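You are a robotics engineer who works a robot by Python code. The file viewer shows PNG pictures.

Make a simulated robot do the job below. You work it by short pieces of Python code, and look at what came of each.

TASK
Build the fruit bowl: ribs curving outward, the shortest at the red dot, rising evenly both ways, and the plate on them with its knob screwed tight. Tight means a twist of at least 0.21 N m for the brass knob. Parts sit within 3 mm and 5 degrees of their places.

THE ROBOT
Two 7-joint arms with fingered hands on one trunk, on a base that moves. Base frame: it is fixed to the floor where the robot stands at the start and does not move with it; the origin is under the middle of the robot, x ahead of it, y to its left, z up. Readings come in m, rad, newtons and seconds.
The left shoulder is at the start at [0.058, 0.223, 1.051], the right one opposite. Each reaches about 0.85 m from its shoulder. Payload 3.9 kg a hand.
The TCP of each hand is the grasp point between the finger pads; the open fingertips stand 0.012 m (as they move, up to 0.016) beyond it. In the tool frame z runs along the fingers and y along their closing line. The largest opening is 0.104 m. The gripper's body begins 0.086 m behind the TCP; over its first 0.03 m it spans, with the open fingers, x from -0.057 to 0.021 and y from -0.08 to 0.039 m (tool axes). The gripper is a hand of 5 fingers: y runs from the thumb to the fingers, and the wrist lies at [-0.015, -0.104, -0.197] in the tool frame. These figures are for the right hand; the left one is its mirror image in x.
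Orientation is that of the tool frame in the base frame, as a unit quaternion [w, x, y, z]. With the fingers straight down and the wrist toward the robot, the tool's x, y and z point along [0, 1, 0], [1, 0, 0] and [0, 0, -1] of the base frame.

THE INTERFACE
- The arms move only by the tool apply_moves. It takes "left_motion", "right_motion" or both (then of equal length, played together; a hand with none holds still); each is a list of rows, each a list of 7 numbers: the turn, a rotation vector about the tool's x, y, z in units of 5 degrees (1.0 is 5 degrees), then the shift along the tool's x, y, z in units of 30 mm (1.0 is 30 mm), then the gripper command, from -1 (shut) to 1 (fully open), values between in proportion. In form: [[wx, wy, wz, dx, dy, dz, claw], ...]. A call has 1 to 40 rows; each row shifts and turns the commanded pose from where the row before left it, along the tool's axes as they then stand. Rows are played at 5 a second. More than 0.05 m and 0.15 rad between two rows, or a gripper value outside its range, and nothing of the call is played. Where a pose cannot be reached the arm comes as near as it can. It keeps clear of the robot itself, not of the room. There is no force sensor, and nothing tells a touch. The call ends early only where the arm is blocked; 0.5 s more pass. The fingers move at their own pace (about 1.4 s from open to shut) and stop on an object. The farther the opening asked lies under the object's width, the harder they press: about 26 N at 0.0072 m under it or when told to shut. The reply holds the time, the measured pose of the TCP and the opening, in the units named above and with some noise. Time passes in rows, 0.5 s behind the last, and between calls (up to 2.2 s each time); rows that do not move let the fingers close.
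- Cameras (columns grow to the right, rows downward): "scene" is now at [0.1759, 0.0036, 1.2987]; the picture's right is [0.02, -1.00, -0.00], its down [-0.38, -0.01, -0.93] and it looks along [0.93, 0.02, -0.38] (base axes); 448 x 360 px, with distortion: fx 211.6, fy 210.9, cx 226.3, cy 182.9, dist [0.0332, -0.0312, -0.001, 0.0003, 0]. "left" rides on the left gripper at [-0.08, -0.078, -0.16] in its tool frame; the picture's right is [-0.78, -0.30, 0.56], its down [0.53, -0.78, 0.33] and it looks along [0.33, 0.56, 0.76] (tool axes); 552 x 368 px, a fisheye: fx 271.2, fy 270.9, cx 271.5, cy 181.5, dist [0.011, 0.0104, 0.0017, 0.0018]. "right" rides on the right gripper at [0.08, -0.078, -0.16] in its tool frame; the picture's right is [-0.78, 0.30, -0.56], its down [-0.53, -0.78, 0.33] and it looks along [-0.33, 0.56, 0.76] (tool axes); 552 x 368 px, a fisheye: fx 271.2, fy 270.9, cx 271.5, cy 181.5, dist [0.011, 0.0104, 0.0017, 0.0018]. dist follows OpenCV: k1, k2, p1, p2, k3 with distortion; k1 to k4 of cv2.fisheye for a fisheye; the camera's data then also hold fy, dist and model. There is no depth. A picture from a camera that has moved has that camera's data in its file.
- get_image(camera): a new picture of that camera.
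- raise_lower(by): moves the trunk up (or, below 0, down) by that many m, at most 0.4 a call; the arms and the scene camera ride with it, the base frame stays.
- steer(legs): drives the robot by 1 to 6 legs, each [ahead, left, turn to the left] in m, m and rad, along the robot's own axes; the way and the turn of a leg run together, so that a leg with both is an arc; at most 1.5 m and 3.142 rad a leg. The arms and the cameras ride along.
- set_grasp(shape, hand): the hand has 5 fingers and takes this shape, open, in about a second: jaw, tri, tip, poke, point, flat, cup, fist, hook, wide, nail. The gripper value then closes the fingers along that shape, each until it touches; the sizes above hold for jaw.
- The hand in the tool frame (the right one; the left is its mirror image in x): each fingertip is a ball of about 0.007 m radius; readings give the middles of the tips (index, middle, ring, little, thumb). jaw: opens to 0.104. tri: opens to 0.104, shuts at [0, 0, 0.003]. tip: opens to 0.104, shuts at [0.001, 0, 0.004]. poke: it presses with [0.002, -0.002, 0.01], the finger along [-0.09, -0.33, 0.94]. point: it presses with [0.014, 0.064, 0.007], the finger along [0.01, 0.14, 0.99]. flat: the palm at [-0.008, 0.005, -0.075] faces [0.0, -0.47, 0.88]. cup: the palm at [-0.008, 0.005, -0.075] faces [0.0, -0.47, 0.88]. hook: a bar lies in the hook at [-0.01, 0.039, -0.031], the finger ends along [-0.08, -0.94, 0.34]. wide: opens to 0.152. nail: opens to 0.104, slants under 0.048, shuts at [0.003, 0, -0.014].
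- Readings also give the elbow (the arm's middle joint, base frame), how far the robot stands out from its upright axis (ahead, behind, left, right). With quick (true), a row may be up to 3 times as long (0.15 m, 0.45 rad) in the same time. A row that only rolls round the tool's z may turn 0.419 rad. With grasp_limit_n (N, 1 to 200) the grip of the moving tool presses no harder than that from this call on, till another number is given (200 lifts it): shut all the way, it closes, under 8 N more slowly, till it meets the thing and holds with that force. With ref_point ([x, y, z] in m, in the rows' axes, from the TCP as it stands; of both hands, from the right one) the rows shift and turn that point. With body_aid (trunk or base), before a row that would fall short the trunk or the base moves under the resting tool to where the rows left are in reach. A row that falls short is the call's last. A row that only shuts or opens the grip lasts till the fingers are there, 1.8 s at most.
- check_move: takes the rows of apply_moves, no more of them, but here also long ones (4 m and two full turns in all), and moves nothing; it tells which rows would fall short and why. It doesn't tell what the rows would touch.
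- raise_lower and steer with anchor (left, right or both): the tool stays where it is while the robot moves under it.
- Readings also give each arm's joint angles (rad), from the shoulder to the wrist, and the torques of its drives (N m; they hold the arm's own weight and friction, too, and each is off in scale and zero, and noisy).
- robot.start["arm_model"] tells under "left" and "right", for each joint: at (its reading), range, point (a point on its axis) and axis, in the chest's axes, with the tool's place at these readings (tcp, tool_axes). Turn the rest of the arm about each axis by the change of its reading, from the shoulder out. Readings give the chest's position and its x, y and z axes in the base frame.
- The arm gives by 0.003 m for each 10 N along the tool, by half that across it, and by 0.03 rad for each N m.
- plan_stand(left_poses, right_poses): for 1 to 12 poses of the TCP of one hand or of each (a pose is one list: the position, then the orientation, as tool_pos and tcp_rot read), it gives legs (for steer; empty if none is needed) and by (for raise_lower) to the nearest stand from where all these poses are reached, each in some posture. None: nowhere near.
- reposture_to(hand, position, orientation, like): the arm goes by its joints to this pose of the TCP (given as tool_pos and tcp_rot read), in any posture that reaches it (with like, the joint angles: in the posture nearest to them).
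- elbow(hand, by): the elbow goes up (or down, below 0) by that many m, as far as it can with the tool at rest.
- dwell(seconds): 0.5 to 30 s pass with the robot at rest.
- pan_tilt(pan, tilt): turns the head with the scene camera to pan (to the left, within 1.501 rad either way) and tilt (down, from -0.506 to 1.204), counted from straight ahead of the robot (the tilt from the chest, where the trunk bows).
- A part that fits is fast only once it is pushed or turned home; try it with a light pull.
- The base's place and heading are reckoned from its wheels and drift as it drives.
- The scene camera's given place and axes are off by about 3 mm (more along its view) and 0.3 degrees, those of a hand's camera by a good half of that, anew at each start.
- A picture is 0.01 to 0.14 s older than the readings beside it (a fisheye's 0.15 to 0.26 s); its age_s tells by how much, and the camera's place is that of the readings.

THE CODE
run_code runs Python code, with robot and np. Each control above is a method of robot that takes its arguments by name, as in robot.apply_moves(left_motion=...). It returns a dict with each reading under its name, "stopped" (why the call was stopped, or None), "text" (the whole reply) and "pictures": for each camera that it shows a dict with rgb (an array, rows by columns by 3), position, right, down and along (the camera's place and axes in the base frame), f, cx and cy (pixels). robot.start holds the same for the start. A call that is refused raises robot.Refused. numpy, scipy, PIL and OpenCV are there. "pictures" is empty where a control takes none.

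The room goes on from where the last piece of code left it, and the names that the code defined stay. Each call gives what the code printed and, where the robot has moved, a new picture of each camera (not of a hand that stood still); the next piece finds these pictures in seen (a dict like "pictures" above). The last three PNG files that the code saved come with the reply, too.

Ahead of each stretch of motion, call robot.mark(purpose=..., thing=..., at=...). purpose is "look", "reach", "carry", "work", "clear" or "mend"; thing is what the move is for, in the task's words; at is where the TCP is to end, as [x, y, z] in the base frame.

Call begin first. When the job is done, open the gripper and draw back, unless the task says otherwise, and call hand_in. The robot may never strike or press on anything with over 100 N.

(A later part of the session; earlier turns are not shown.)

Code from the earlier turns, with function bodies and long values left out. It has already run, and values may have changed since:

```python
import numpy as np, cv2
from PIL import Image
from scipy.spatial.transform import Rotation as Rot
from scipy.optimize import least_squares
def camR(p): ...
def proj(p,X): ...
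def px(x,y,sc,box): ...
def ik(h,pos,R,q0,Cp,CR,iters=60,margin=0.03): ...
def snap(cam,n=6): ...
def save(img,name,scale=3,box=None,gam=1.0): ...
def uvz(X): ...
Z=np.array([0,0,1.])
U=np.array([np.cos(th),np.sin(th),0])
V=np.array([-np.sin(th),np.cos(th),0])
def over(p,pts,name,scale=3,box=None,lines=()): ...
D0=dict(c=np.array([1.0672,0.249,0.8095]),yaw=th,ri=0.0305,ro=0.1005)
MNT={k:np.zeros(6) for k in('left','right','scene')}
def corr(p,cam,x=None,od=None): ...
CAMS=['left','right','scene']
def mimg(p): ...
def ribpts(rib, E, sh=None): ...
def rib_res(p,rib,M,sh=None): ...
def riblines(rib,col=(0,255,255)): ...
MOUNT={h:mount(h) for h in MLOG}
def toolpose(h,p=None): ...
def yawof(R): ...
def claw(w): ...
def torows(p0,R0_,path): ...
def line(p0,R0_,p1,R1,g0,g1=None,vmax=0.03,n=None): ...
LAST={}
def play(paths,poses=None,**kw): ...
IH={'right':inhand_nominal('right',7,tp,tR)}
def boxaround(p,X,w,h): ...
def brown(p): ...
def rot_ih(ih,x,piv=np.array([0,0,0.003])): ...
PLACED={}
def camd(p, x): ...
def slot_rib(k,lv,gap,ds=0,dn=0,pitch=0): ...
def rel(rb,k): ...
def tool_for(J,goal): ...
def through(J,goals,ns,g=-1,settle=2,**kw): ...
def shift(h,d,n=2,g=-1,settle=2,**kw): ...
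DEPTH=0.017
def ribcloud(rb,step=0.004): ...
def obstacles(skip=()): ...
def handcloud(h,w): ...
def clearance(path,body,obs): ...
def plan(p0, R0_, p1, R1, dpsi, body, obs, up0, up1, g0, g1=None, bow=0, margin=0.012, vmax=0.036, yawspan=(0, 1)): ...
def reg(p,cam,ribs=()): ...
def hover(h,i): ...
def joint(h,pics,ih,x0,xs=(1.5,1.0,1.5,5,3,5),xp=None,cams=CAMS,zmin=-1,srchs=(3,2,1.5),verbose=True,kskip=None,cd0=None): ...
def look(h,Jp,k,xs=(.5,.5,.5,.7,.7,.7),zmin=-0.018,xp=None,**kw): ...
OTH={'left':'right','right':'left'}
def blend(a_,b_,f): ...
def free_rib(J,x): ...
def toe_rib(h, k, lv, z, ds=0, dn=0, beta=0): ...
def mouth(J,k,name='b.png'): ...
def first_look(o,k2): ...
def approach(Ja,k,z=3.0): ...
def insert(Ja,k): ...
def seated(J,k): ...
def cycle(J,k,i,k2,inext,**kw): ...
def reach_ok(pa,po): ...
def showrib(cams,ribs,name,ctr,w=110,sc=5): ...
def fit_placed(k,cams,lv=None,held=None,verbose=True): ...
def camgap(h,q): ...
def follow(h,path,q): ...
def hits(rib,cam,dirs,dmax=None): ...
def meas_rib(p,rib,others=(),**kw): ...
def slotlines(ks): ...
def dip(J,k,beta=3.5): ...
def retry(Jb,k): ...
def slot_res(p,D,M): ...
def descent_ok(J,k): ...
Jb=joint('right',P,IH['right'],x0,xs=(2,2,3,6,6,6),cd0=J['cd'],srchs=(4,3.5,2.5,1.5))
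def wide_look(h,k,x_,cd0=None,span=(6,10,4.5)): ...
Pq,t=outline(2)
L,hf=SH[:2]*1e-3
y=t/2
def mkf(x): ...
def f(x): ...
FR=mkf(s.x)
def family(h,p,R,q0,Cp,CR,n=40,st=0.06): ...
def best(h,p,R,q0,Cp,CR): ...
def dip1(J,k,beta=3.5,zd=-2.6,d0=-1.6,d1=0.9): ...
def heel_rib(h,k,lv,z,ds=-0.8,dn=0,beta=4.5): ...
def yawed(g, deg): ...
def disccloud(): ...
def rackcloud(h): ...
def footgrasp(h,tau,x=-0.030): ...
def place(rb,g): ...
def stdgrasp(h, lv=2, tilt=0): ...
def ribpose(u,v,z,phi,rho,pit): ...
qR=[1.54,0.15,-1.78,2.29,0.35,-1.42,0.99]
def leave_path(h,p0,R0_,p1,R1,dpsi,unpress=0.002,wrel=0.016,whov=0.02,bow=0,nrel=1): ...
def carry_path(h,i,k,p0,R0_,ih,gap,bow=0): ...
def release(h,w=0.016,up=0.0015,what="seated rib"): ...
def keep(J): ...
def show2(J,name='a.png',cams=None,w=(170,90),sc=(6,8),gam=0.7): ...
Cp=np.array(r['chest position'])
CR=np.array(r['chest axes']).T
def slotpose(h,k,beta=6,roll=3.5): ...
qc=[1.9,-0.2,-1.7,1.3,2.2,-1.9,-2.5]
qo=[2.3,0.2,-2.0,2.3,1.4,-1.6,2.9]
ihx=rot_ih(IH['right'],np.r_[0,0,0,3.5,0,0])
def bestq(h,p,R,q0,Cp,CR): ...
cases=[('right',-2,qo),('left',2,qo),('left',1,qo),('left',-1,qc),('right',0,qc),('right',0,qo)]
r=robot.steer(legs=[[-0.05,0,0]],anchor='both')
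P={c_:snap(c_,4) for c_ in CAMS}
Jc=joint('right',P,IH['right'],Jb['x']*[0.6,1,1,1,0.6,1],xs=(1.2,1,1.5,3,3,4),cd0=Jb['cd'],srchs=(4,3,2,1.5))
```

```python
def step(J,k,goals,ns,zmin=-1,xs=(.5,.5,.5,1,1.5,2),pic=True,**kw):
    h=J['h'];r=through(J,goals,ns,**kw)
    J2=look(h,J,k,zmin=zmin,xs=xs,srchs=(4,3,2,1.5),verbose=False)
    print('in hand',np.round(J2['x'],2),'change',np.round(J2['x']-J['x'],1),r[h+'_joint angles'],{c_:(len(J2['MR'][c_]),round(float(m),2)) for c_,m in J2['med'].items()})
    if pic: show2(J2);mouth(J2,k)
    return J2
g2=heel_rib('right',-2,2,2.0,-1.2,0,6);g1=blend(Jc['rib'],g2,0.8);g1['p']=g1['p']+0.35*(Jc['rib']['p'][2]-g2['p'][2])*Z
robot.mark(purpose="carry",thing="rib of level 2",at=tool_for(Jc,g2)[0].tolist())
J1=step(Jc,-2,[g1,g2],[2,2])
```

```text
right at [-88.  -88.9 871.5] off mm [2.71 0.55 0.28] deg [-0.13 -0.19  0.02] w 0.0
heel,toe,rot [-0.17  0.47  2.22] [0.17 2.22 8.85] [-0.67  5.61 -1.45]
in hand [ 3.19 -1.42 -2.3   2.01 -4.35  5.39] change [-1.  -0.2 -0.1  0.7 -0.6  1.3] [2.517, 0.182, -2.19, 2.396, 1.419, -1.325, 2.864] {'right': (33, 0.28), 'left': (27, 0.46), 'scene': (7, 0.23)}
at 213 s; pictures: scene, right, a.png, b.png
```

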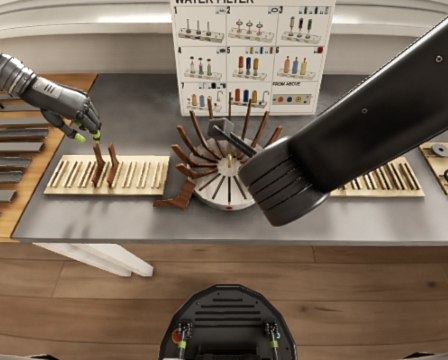

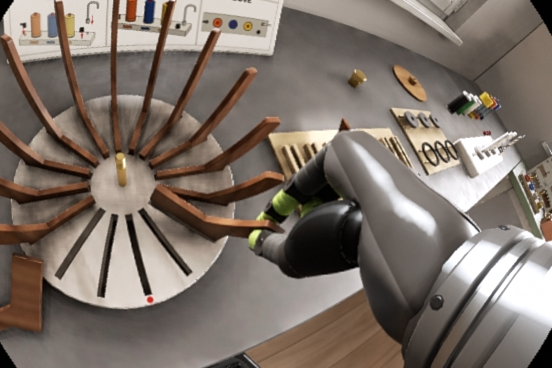

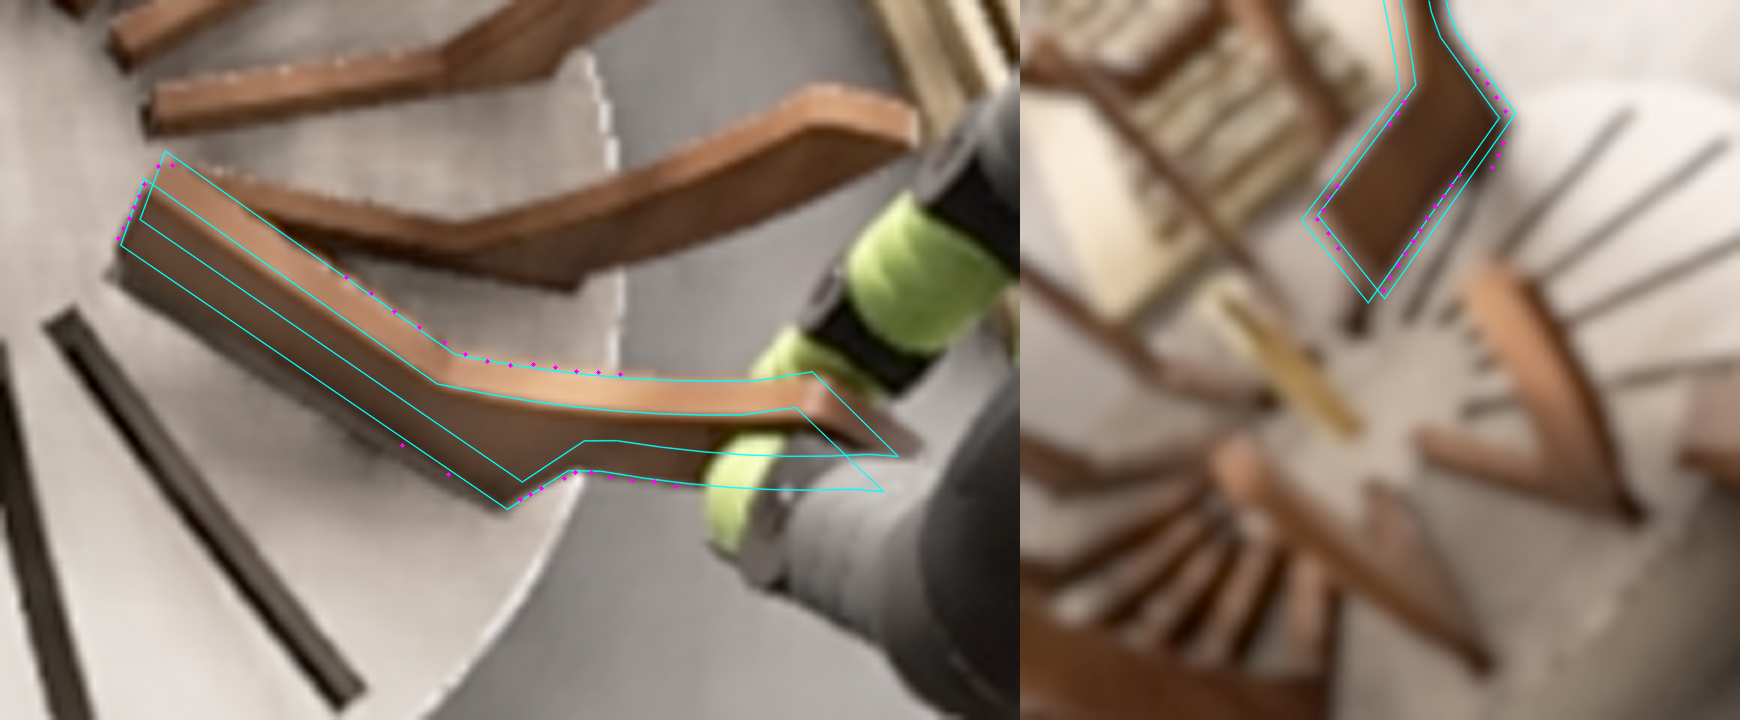

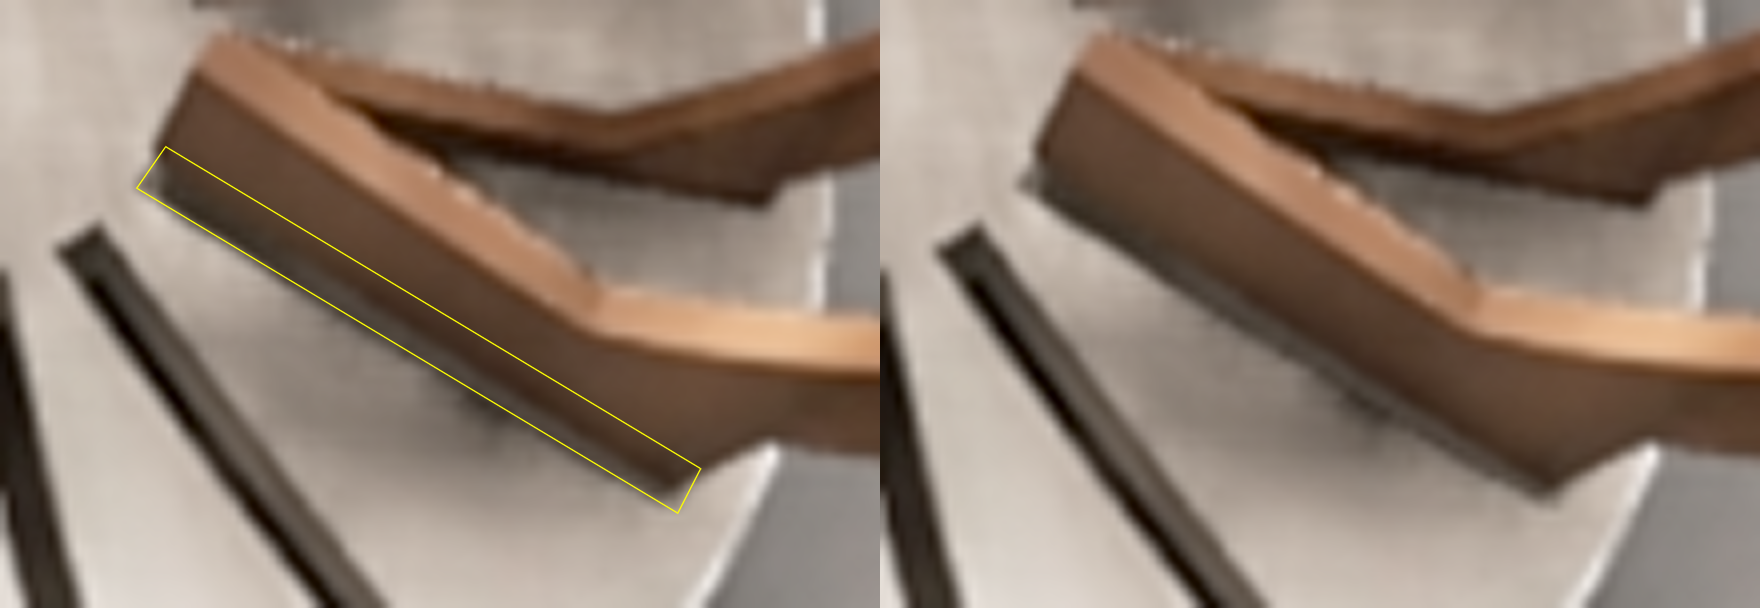

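```python
robot.mark(purpose="work",thing="rib of level 2 into its slot",at=tool_for(J1,slot_rib(-2,2,-DEPTH))[0].tolist())
J2=step(J1,-2,[yawed(heel_rib('right',-2,2,-3.2,-1.1,0.05,5.8),-0.5)],[3],zmin=-0.02,xs=(1,.7,1,1.5,2,2))
```

```text
right at [-87.9 -87.  865.6] off mm [ 0.23  0.74 -0.45] deg [ 0.37  0.21 -0.18] w 0.0
heel,toe,rot [-1.27  0.37 -5.55] [-0.89  0.26  1.6 ] [-0.29  6.04  0.11]
in hand [ 2.53 -0.98 -1.26  2.1  -4.15  4.93] change [-0.7  0.4  1.   0.1  0.2 -0.5] [2.426, 0.216, -2.147, 2.4, 1.361, -1.415, 2.866] {'right': (32, 0.22), 'left': (10, 0.38), 'scene': (6, 0.25)}
at 214 s; pictures: scene, right, a.png, b.png
```

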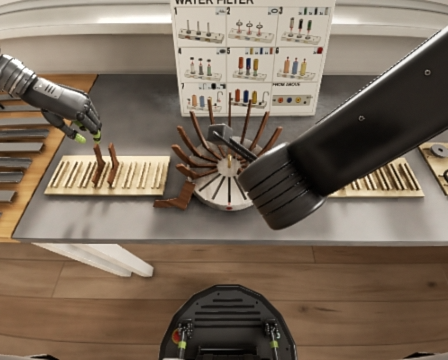

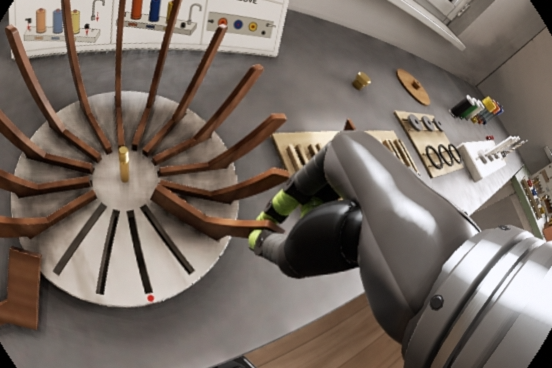

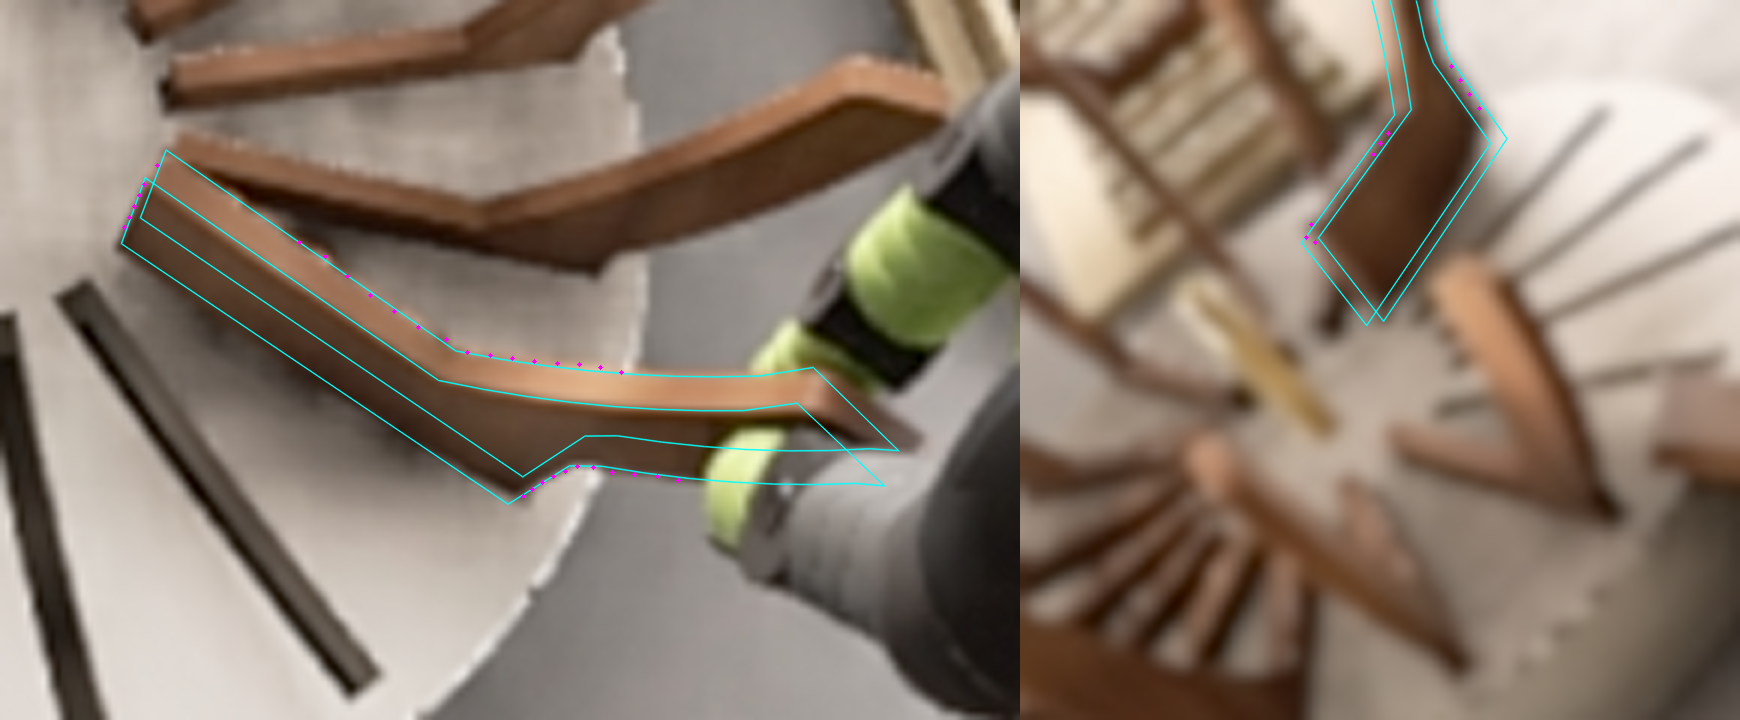

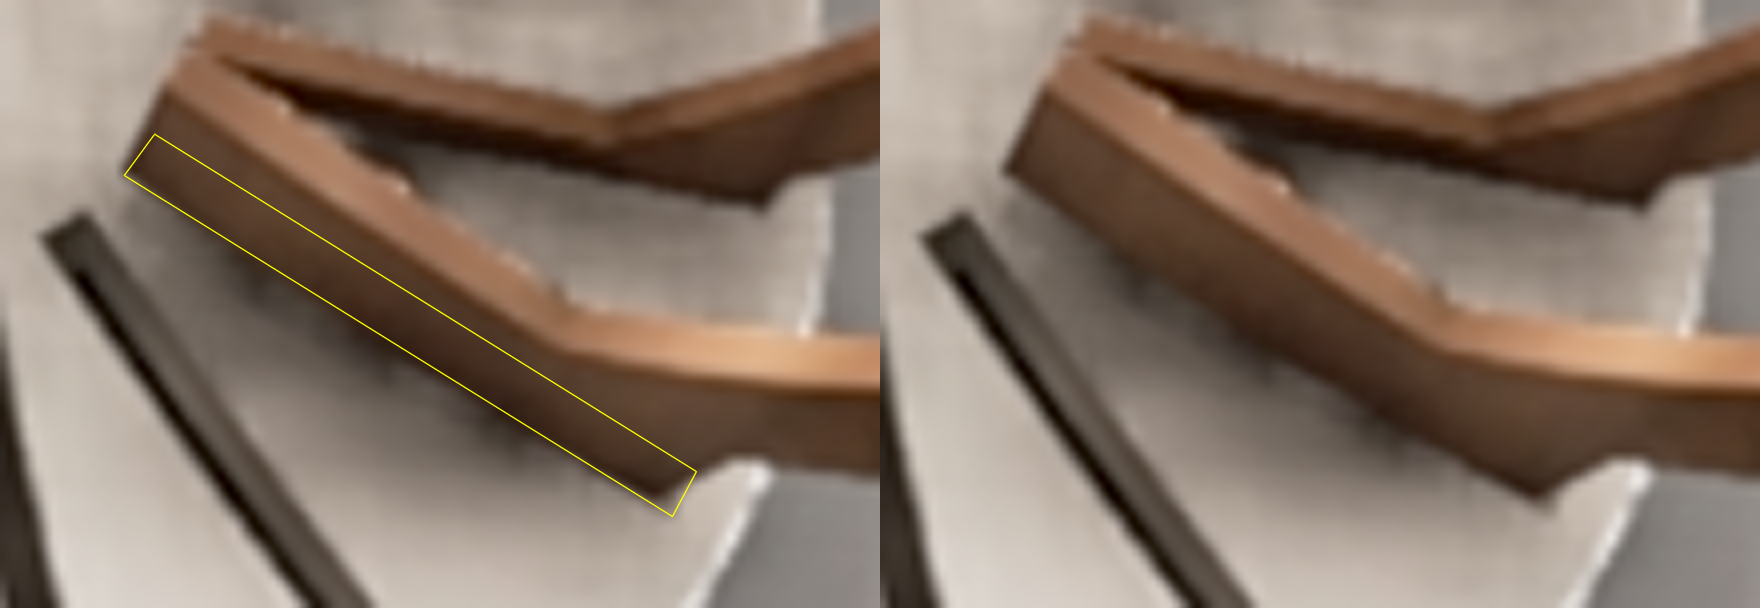

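```python
keep(J2)
J3=step(J2,-2,[heel_rib('right',-2,2,-10,-0.6,0,2.5),heel_rib('right',-2,2,-19.5,-0.1,0,-0.3)],[3,3],zmin=-0.003,xs=(1.2,.7,2,1.5,2,2));print(seated(J3,-2),LAST['r']['right_joint torques'])
```

```text
right at [-86.2 -81.8 854. ] off mm [-1.88  0.69  0.44] deg [-0.27  0.13 -0.04] w 0.0
heel,toe,rot [ -0.08   0.43 -18.62] [ -0.03   2.97 -18.91] [ 0.95 -0.26 -2.14]
in hand [ 2.88 -0.77 -1.14  1.23 -3.98  6.9 ] change [ 0.4  0.2  0.1 -0.9  0.2  2. ] [2.29, 0.218, -2.059, 2.304, 1.412, -1.559, 2.737] {'right': (29, 0.08), 'left': (6, 0.2), 'scene': (0, 9.0)}
True [10.7, 1.42, 3.96, -1.04, -0.66, -0.51, -0.02]
at 216 s; pictures: scene, right, a.png, b.png
```

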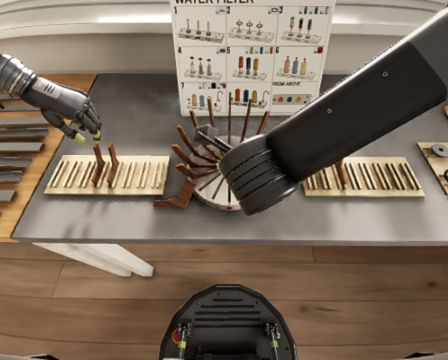

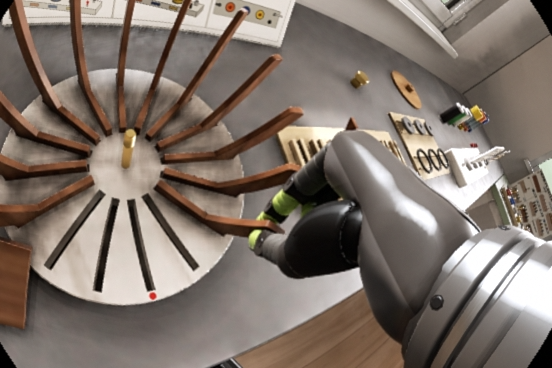

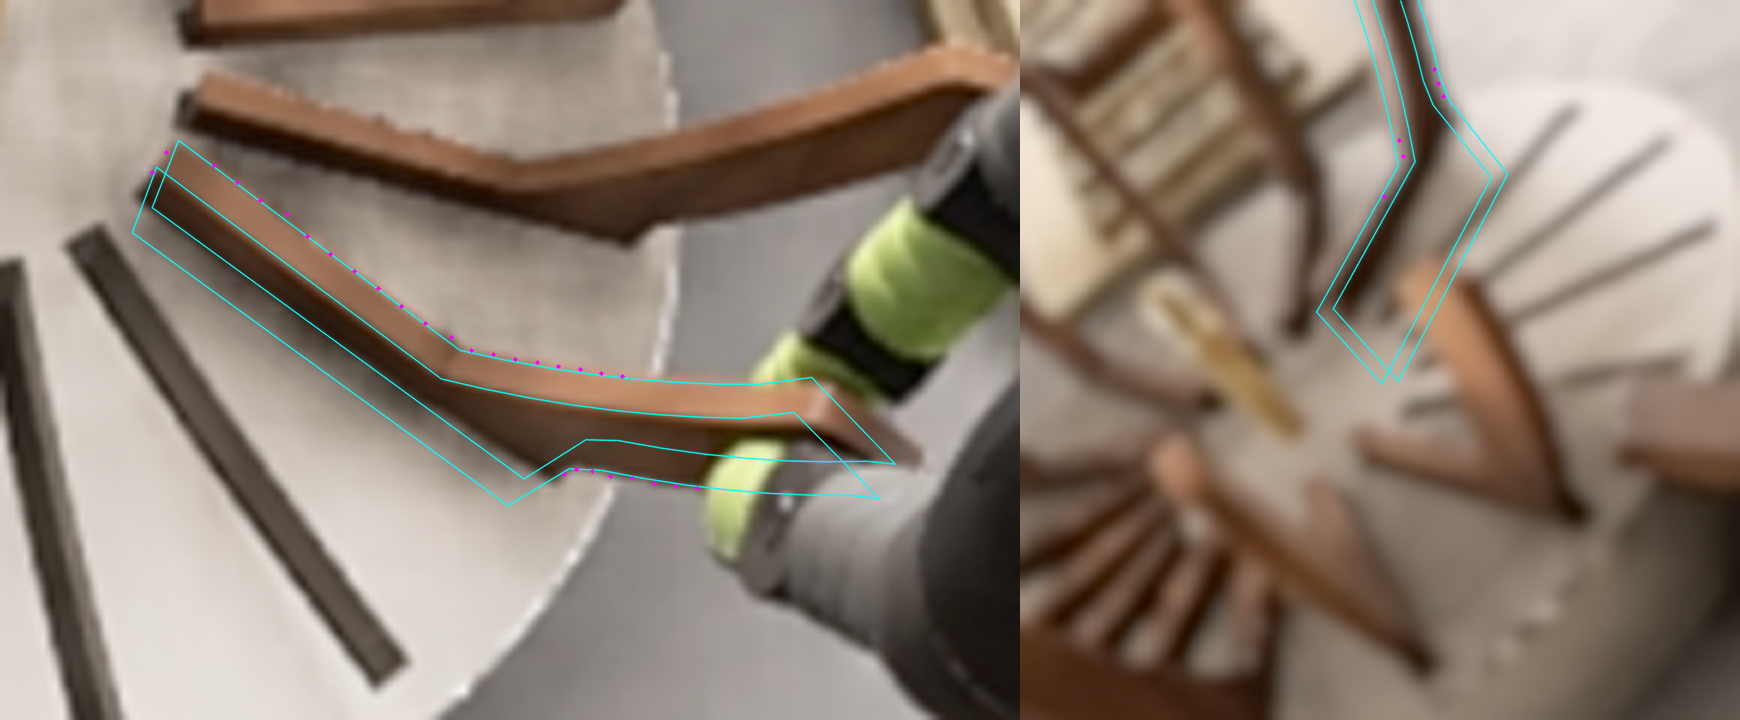

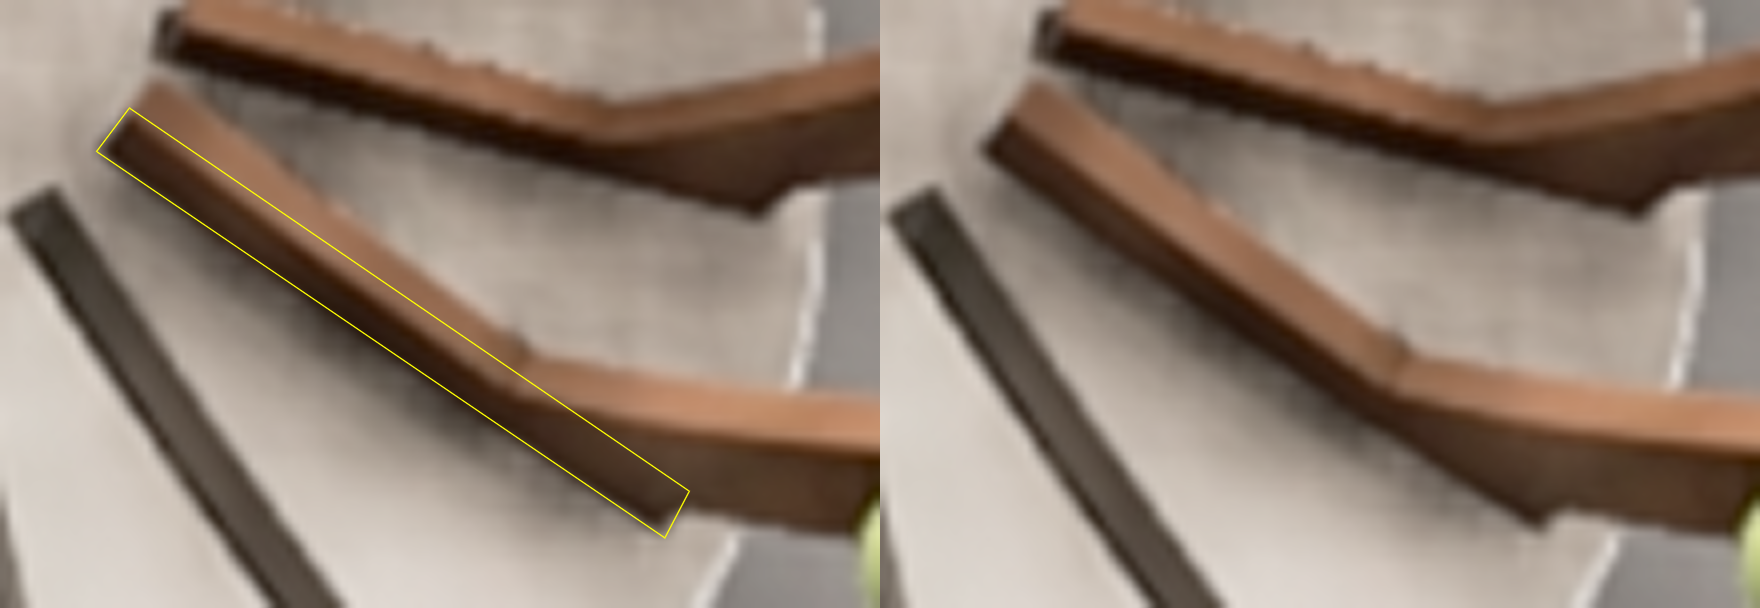

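```python
def release(h,w=0.018,what="seated rib",pic=True):
    p0,R0_=toolpose(h);robot.mark(purpose="clear",thing=what,at=p0.tolist())
    r=robot.apply_moves(**{h+'_motion':[[0,0,0,0,0,0,claw(w)]]});LAST['r']=r;print(r['clock'],r[h+'_fingertips'][0],r[h+'_fingertips'][4],r[h+'_width'])
    if pic:p=snap(h,2);save(p['rgb'],'b.png',7,(200,180,360,290),0.7)
    return r
r=release('right');PLACED[-2]=slot_rib(-2,2,-DEPTH)
P={c_:snap(c_,5) for c_ in CAMS};cs={c_:camd(corr(P[c_],c_),J3['cd'][c_]) for c_ in CAMS}
def fit_free(rb0,cams,others=(),prior=(3,3,3,5,5,5),srchs=(3,2,1.5),piv=np.array([-0.02,0,0]),verbose=True,**kw):
    def mk(x):
        Q=rb0['R']@Rot.from_rotvec(np.radians(x[3:6])).as_matrix();return dict(lv=rb0['lv'],p=rb0['p']+rb0['R']@(piv+x[:3]*1e-3)-Q@piv,R=Q)
    for p in cams:mimg(p);brown(p)
    x=np.zeros(6+len(cams))
    for srch in srchs:
        Ms=[meas_rib(p,mk(x),list(others),srch=srch,step=0.004,**kw) for p in cams]
        s=least_squares(lambda x:np.concatenate([(rib_res(p,mk(x),M)+x[6+i])/0.35 for i,(p,M) in enumerate(zip(cams,Ms)) if len(M)]+[x[:6]/prior,x[6:]/0.2]),x,loss='cauchy');x=s.x
    if verbose:print('shift',np.round(x[:3],1),'turn',np.round(x[3:6],1),'bias',np.round(x[6:],2),[len(M) for M in Ms],'med %.2f'%(np.median(abs(s.fun))*0.35))
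    return mk(x),Ms
def showfree(rb,cams,Ms=None,name='a.png',w=100,sc=6,extra=(),pts=()):
    ims=[]
    for i,p in enumerate(cams):
        bx=boxaround(p,rb['p']+rb['R']@[-0.02,0,0.01],w,w);im=over(dict(p,rgb=255*(np.clip(p['rgb'],0,255)/255)**0.7),pts,None,sc,bx,riblines(rb)+list(extra))
        for m in (Ms[i] if Ms else []): cv2.circle(im,(int((m[3]-bx[0]+.5)*sc),int((m[4]-bx[1]+.5)*sc)),2,(255,0,255),-1)
        ims.append(im)
    Image.fromarray(np.hstack(ims)).save(name)
FR2,Ms=fit_free(FR,list(cs.values()),PLACED.values(),zmin=-1);showfree(FR2,list(cs.values()),Ms)
for q in ([-L,-y,-hf],[-L,-y,0],[0,-y,-hf],[Pq[10][0],-y,Pq[10][1]]):X=FR2['p']+FR2['R']@q;print(np.round(uvz(X)*1e3,1),round(np.linalg.norm((X-D0['c'])[:2])*1e3,1))
```

```text
217.5 [0.0002, 0.0164, 0.004] [-0.0002, -0.0181, 0.0032] 0.0175
shift [ 1.2  1.6 -0.2] turn [-0.   0.4 -0.3] bias [0.41 0.77 0.25] [53, 20, 59] med 0.17
[-60.   76.9 816.6] 96.8
[-50.7  99.5 821.2] 111.6
[-109.3  104.6  779. ] 150.0
[-101.3  177.2  778.3] 203.8
at 217 s; pictures: scene, right, b.png, a.png
```

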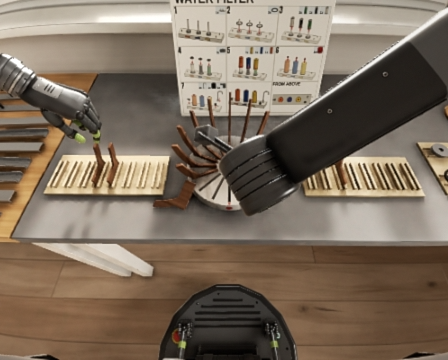

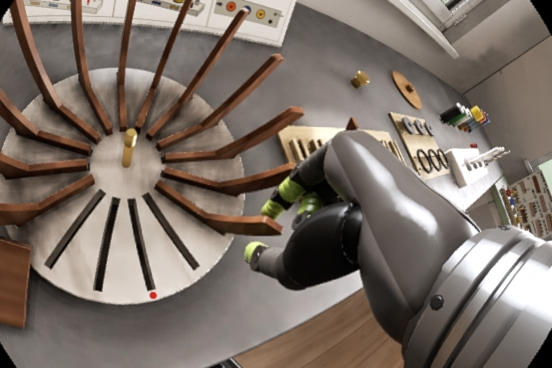

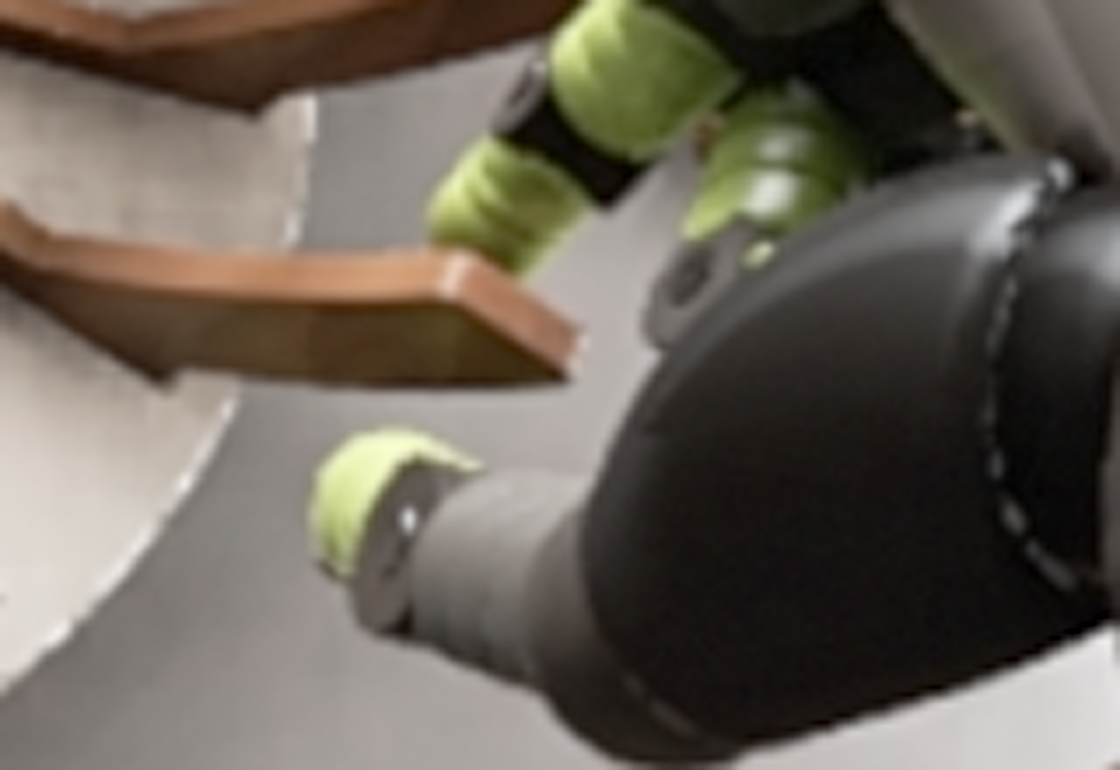

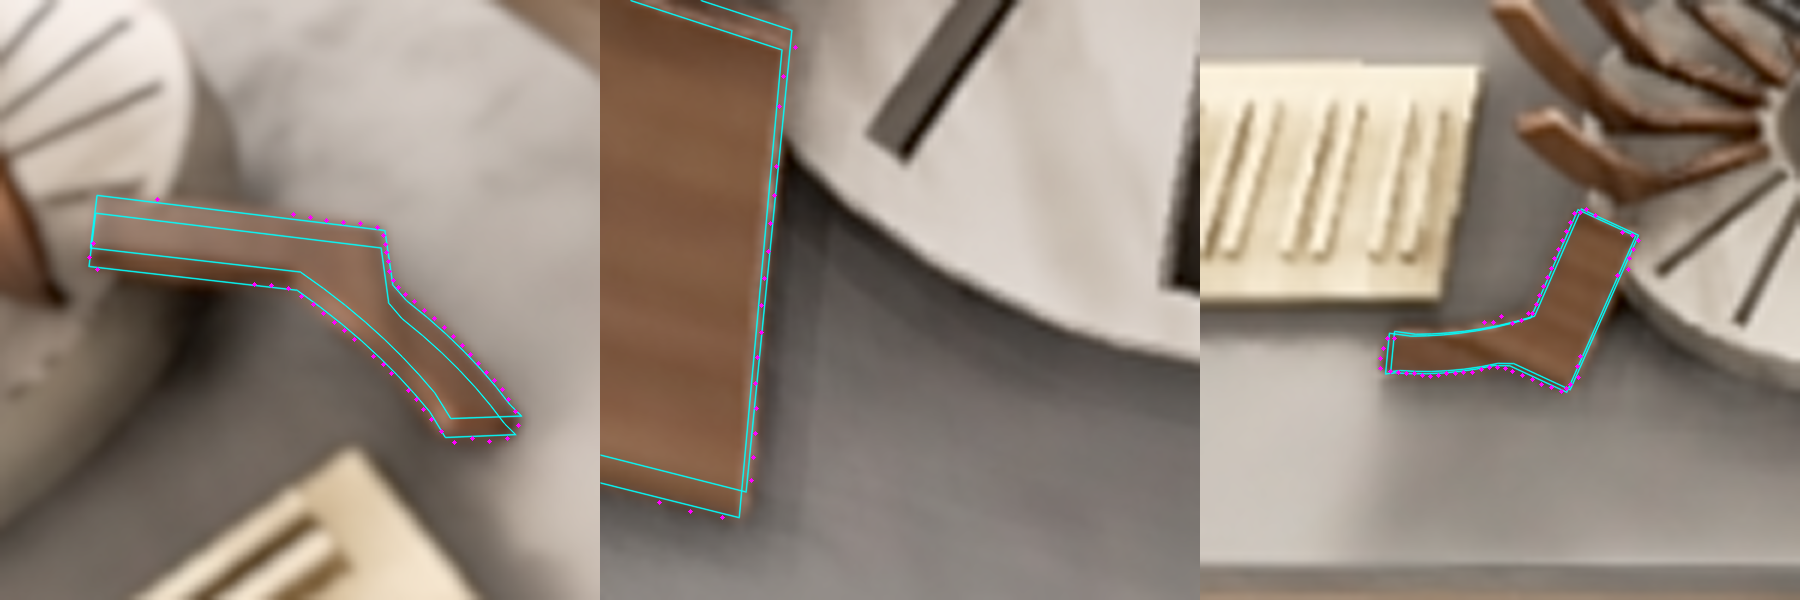

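```python
FR=FR2;GF=footgrasp('right',8,x=-0.0295)
gp,gR=place(FR,GF);WO=0.034
obs=np.r_[obstacles(),ribcloud(FR)]
p0,R0_=toolpose('right');pre=gp-0.022*gR[:,2]
dpsi=(yawof(gR)-yawof(R0_));print(dpsi,uvz(gp),uvz(pre))
pre2=gp-0.05*gR[:,2]
pa=plan(p0,R0_,pre2,gR,dpsi,handcloud('right',0.03),obs,0.035,0.0,claw(0.018),claw(WO),margin=0.016)+line(pre2,gR,pre,gR,claw(WO),n=3)
pa+=[pa[-1]]*2
hc=handcloud('right',WO)
print(len(pa),'ribs',np.round(clearance(pa,hc,obstacles())*1e3,1),'disc',np.round(clearance(pa,hc,disccloud()).min()*1e3,1),'fallen',np.round(clearance(pa,hc,ribcloud(FR)).min()*1e3,1))
dn=line(pre,gR,gp,gR,claw(WO),n=4);print('down ribs',np.round(clearance(dn,hc,obstacles())*1e3,1),'disc',np.round(clearance(dn,hc,disccloud())*1e3,1),'fallen',np.round(clearance(dn,hc,ribcloud(FR))*1e3,1))
print(robot.check_move(right_motion=torows(p0,R0_,pa+dn))['text'].split('\n')[0]);print(np.round([uvz(p) for p,_,_ in pa[::2]],3))
```

```text
108.2849314994451 [-0.0861  0.1041  0.8023] [-0.0965  0.1044  0.8217]
27 ribs [ 4.2 15.3 17.  17.1 21.6 28.2 36.6 46.5 57.1 60.8 63.2 62.2 51.5 42.4 35.4 31.9 31.4 31.8 34.4 38.2 42.1 44.  41.4 31.9 25.5 25.5 25.5] disc 14.5 fallen 14.2
down ribs [22.4 17.5 13.5 11.5] disc [12.2  9.4  7.   5.3] fallen [10.6  5.5  1.9  1.1]
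every row is in reach
[[-0.086 -0.082  0.863]
 [-0.088 -0.07   0.892]
 [-0.09  -0.05   0.891]
 [-0.093 -0.031  0.886]
 [-0.095 -0.012  0.881]
 [-0.098  0.008  0.875]
 [-0.1    0.027  0.869]
 [-0.102  0.047  0.863]
 [-0.105  0.066  0.858]
 [-0.107  0.086  0.852]
 [-0.109  0.102  0.847]
 [-0.106  0.105  0.839]
 [-0.096  0.104  0.822]
 [-0.096  0.104  0.822]]
at 217 s; pictures: scene
```

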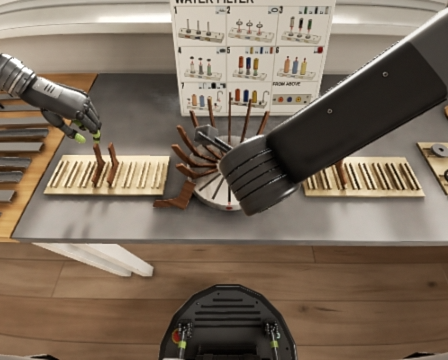

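```python
robot.mark(purpose="mend",thing="fallen rib of level 2",at=gp.tolist())
r=play({'right':pa},{'right':(p0,R0_)});print(r['right_joint angles'],r['right_fingertips'],uvz(np.array(r['right_elbow'])))
P={c_:snap(c_,5) for c_ in CAMS};cs={c_:reg(P[c_],c_,[FR]) for c_ in CAMS}
for c_ in CAMS:print(c_,np.round((cs[c_]['position']-corr(P[c_],c_)['position'])@np.c_[U,V,Z]*1e3,1))
PLACED[-2]=fit_placed(-2,list(cs.values()))
def tips(h,cam,r=None):   # fingertip centres in the frame of a registered camera
    r=r or LAST['r'];R=camR(cam)@Rot.from_rotvec(MNT[h][3:]).as_matrix().T;pos=cam['position']-R@MNT[h][:3];tR=R@MOUNT[h][1].T;tp=pos-tR@MOUNT[h][0]
    return tp,tR,tp+np.array(r[h+'_fingertips'])@tR.T
tp,tR,ft=tips('right',cs['right']);print('tips in rib frame',np.round((ft[[0,4]]-FR['p'])@FR['R']*1e3,1))
def ball(p,X,r_=0.007,col=(255,255,0)):
    d=X-p['position'];a=np.cross(d,Z+0.1*U);a/=np.linalg.norm(a);b=np.cross(d,a);b/=np.linalg.norm(b);t_=np.linspace(0,2*np.pi,25)
    return (X+r_*(np.cos(t_)[:,None]*a+np.sin(t_)[:,None]*b),col)
def showtips(rb,cams,ft,name='a.png',w=(100,150,100),sc=(6,4,6)):
    ims=[]
    for i,p in enumerate(cams):
        bx=boxaround(p,rb['p']+rb['R']@[-0.02,0,0.005],w[i],w[i]);ims.append(over(dict(p,rgb=255*(np.clip(p['rgb'],0,255)/255)**0.7),[],None,sc[i],bx,riblines(rb)+[ball(p,X) for X in ft]))
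    Image.fromarray(np.hstack(ims)).save(name)
showtips(FR,list(cs.values()),ft[[0,4]])
```

```text
right at [-94.4 103.6 821.8] off mm [ 2.06 -0.8   0.18] deg [-0.07  0.04  0.18] w 0.0317
[2.023, 0.075, -2.032, 2.255, 0.466, -1.148, 1.347] [[0.0001, 0.0239, 0.0035], [-0.0089, -0.0028, -0.0469], [-0.0239, -0.0074, -0.0564], [-0.0363, -0.0077, -0.0616], [-0.0001, -0.0239, 0.0029]] [-0.0932 -0.232   1.1352]
left [0. 0. 0.]
right [-1.   0.2 -0.6]
scene [0. 0. 0.]
placed -2 shift [ 0.6 -0.  -2.2] turn [ 0.8  0.4 -0. ] [7, 0, 0] med 0.07
tips in rib frame [[-33.1  20.3  11.3]
 [-33.6  20.9 -36.5]]
at 223 s; pictures: scene, right, a.png
```

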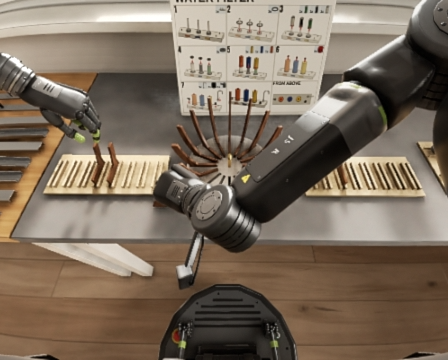

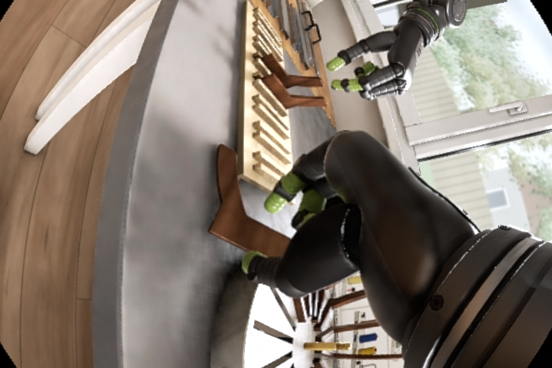

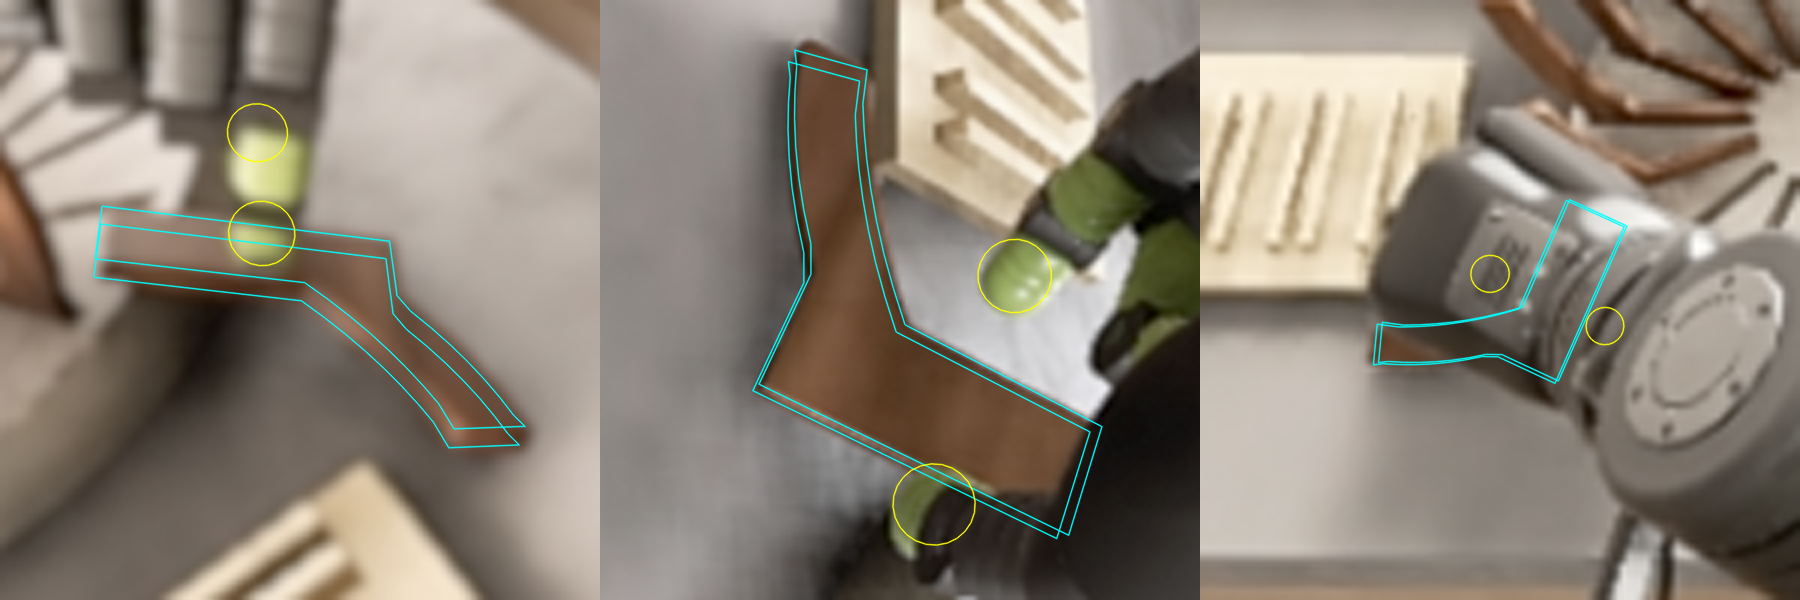

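```python
cs['left']=camd(corr(P['left'],'left'),J3['cd']['left'])
mid=ft[[0,4]].mean(0);d=FR['p']+FR['R']@np.array([-0.028,-0.0007,-0.0124])-mid;print(np.round(d@np.c_[U,V,Z]*1e3,1))
r=shift('right',d,n=4,g=claw(WO));print(r['right_joint angles'])
P={c_:snap(c_,5) for c_ in CAMS};cs={c_:reg(P[c_],c_,[FR]) for c_ in CAMS};cs['left']=camd(corr(P['left'],'left'),J3['cd']['left'])
print(np.round((cs['right']['position']-corr(P['right'],'right')['position'])@np.c_[U,V,Z]*1e3,1))
tp,tR,ft=tips('right',cs['right']);print('tips in rib frame',np.round((ft[[0,4]]-FR['p'])@FR['R']*1e3,1))
showtips(FR,list(cs.values())[:2],ft[[0,4]],w=(100,150),sc=(9,6))
```

```text
[  8.5   0.8 -20.2]
right at [-87.2 104.9 803.1] off mm [-1.3   0.47  1.49] deg [ 0.02 -0.05  0.01] w 0.0317
[1.908, 0.101, -2.04, 2.215, 0.393, -1.157, 1.288]
[0. 0. 0.]
tips in rib frame [[-28.6   0.9  11.9]
 [-29.    1.4 -35.9]]
at 224 s; pictures: scene, right, a.png
```

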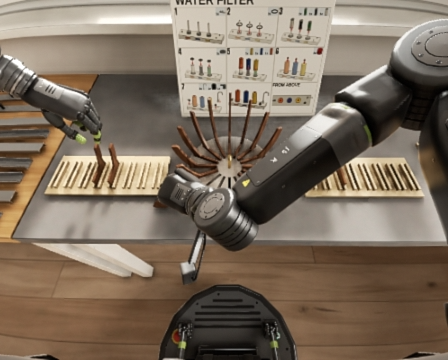

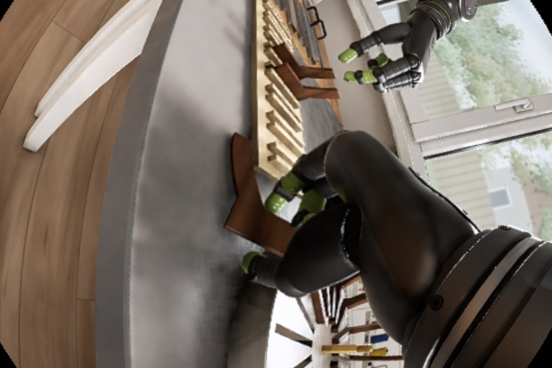

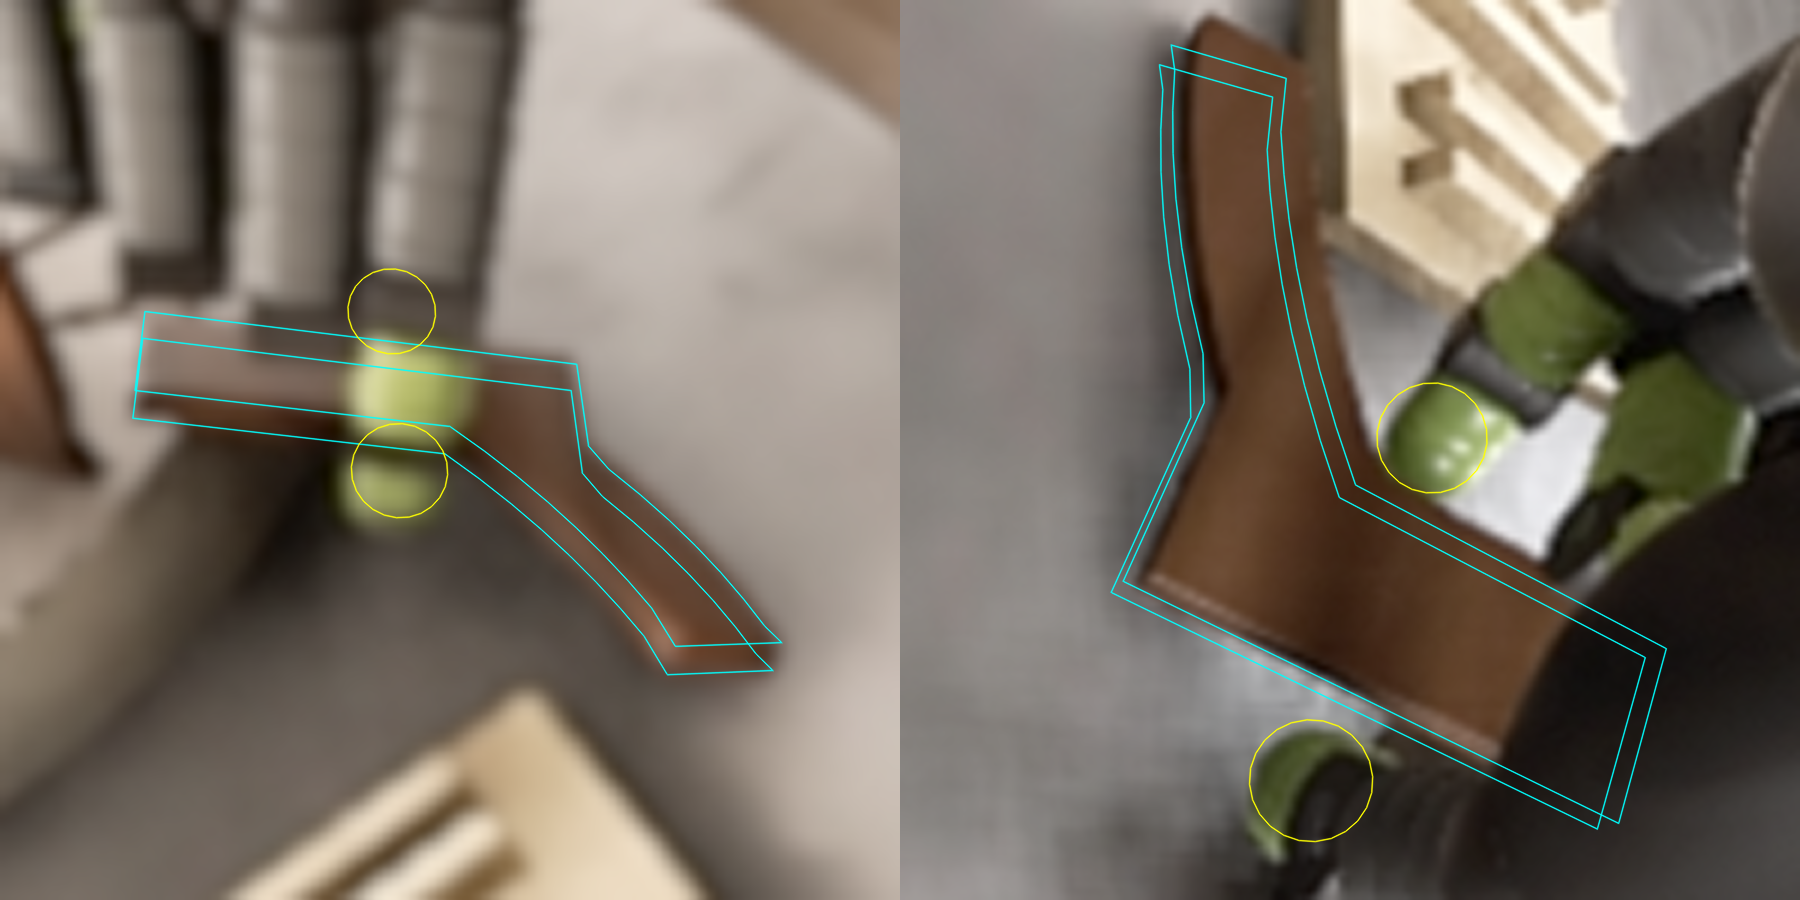

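```python
pr=cs['right'];best_=None
def shifted(p,d):return dict(p,position=p['position']+d)
B=cv2.GaussianBlur(brown(pr),(0,0),1.0);mimg(pr)
d=FR['R']@np.array([0.002,-0.001,-0.003]);idx=px(388,490,9,boxaround(cs['left'],FR['p']+FR['R']@[-0.02,0,0.005],100,100)[:2])
for srch in(5,3,2,1.5):
    M=meas_rib(shifted(pr,d),FR,[],zmin=-1,srch=srch,step=0.003);M=M[ribpts(FR,M[:,:3])@FR['R'][:,0]-FR['p']@FR['R'][:,0]>-0.045]
    s=least_squares(lambda x:np.r_[(rib_res(shifted(pr,x[:3]*1e-3),FR,M)+x[3])/0.35,(proj(cs['left'],ft[0]+x[:3]*1e-3)-idx)/0.7,x[:3]/3,x[3]/0.3],np.r_[d*1e3,0],loss='cauchy');d=s.x[:3]*1e-3
print(len(M),np.round(s.x,2),np.median(abs(s.fun))*.35,'tips in rib frame',np.round((ft[[0,4]]+d-FR['p'])@FR['R']*1e3,1))
showtips(FR,[cs['left'],shifted(pr,d)],ft[[0,4]]+d,w=(100,150),sc=(9,6))
```

```text
48 [ 0.39 -0.43 -3.97  0.49] 0.2549157599161561 tips in rib frame [[-26.9  -2.6  11.1]
 [-27.3  -2.1 -36.7]]
at 224 s; pictures: a.png
```

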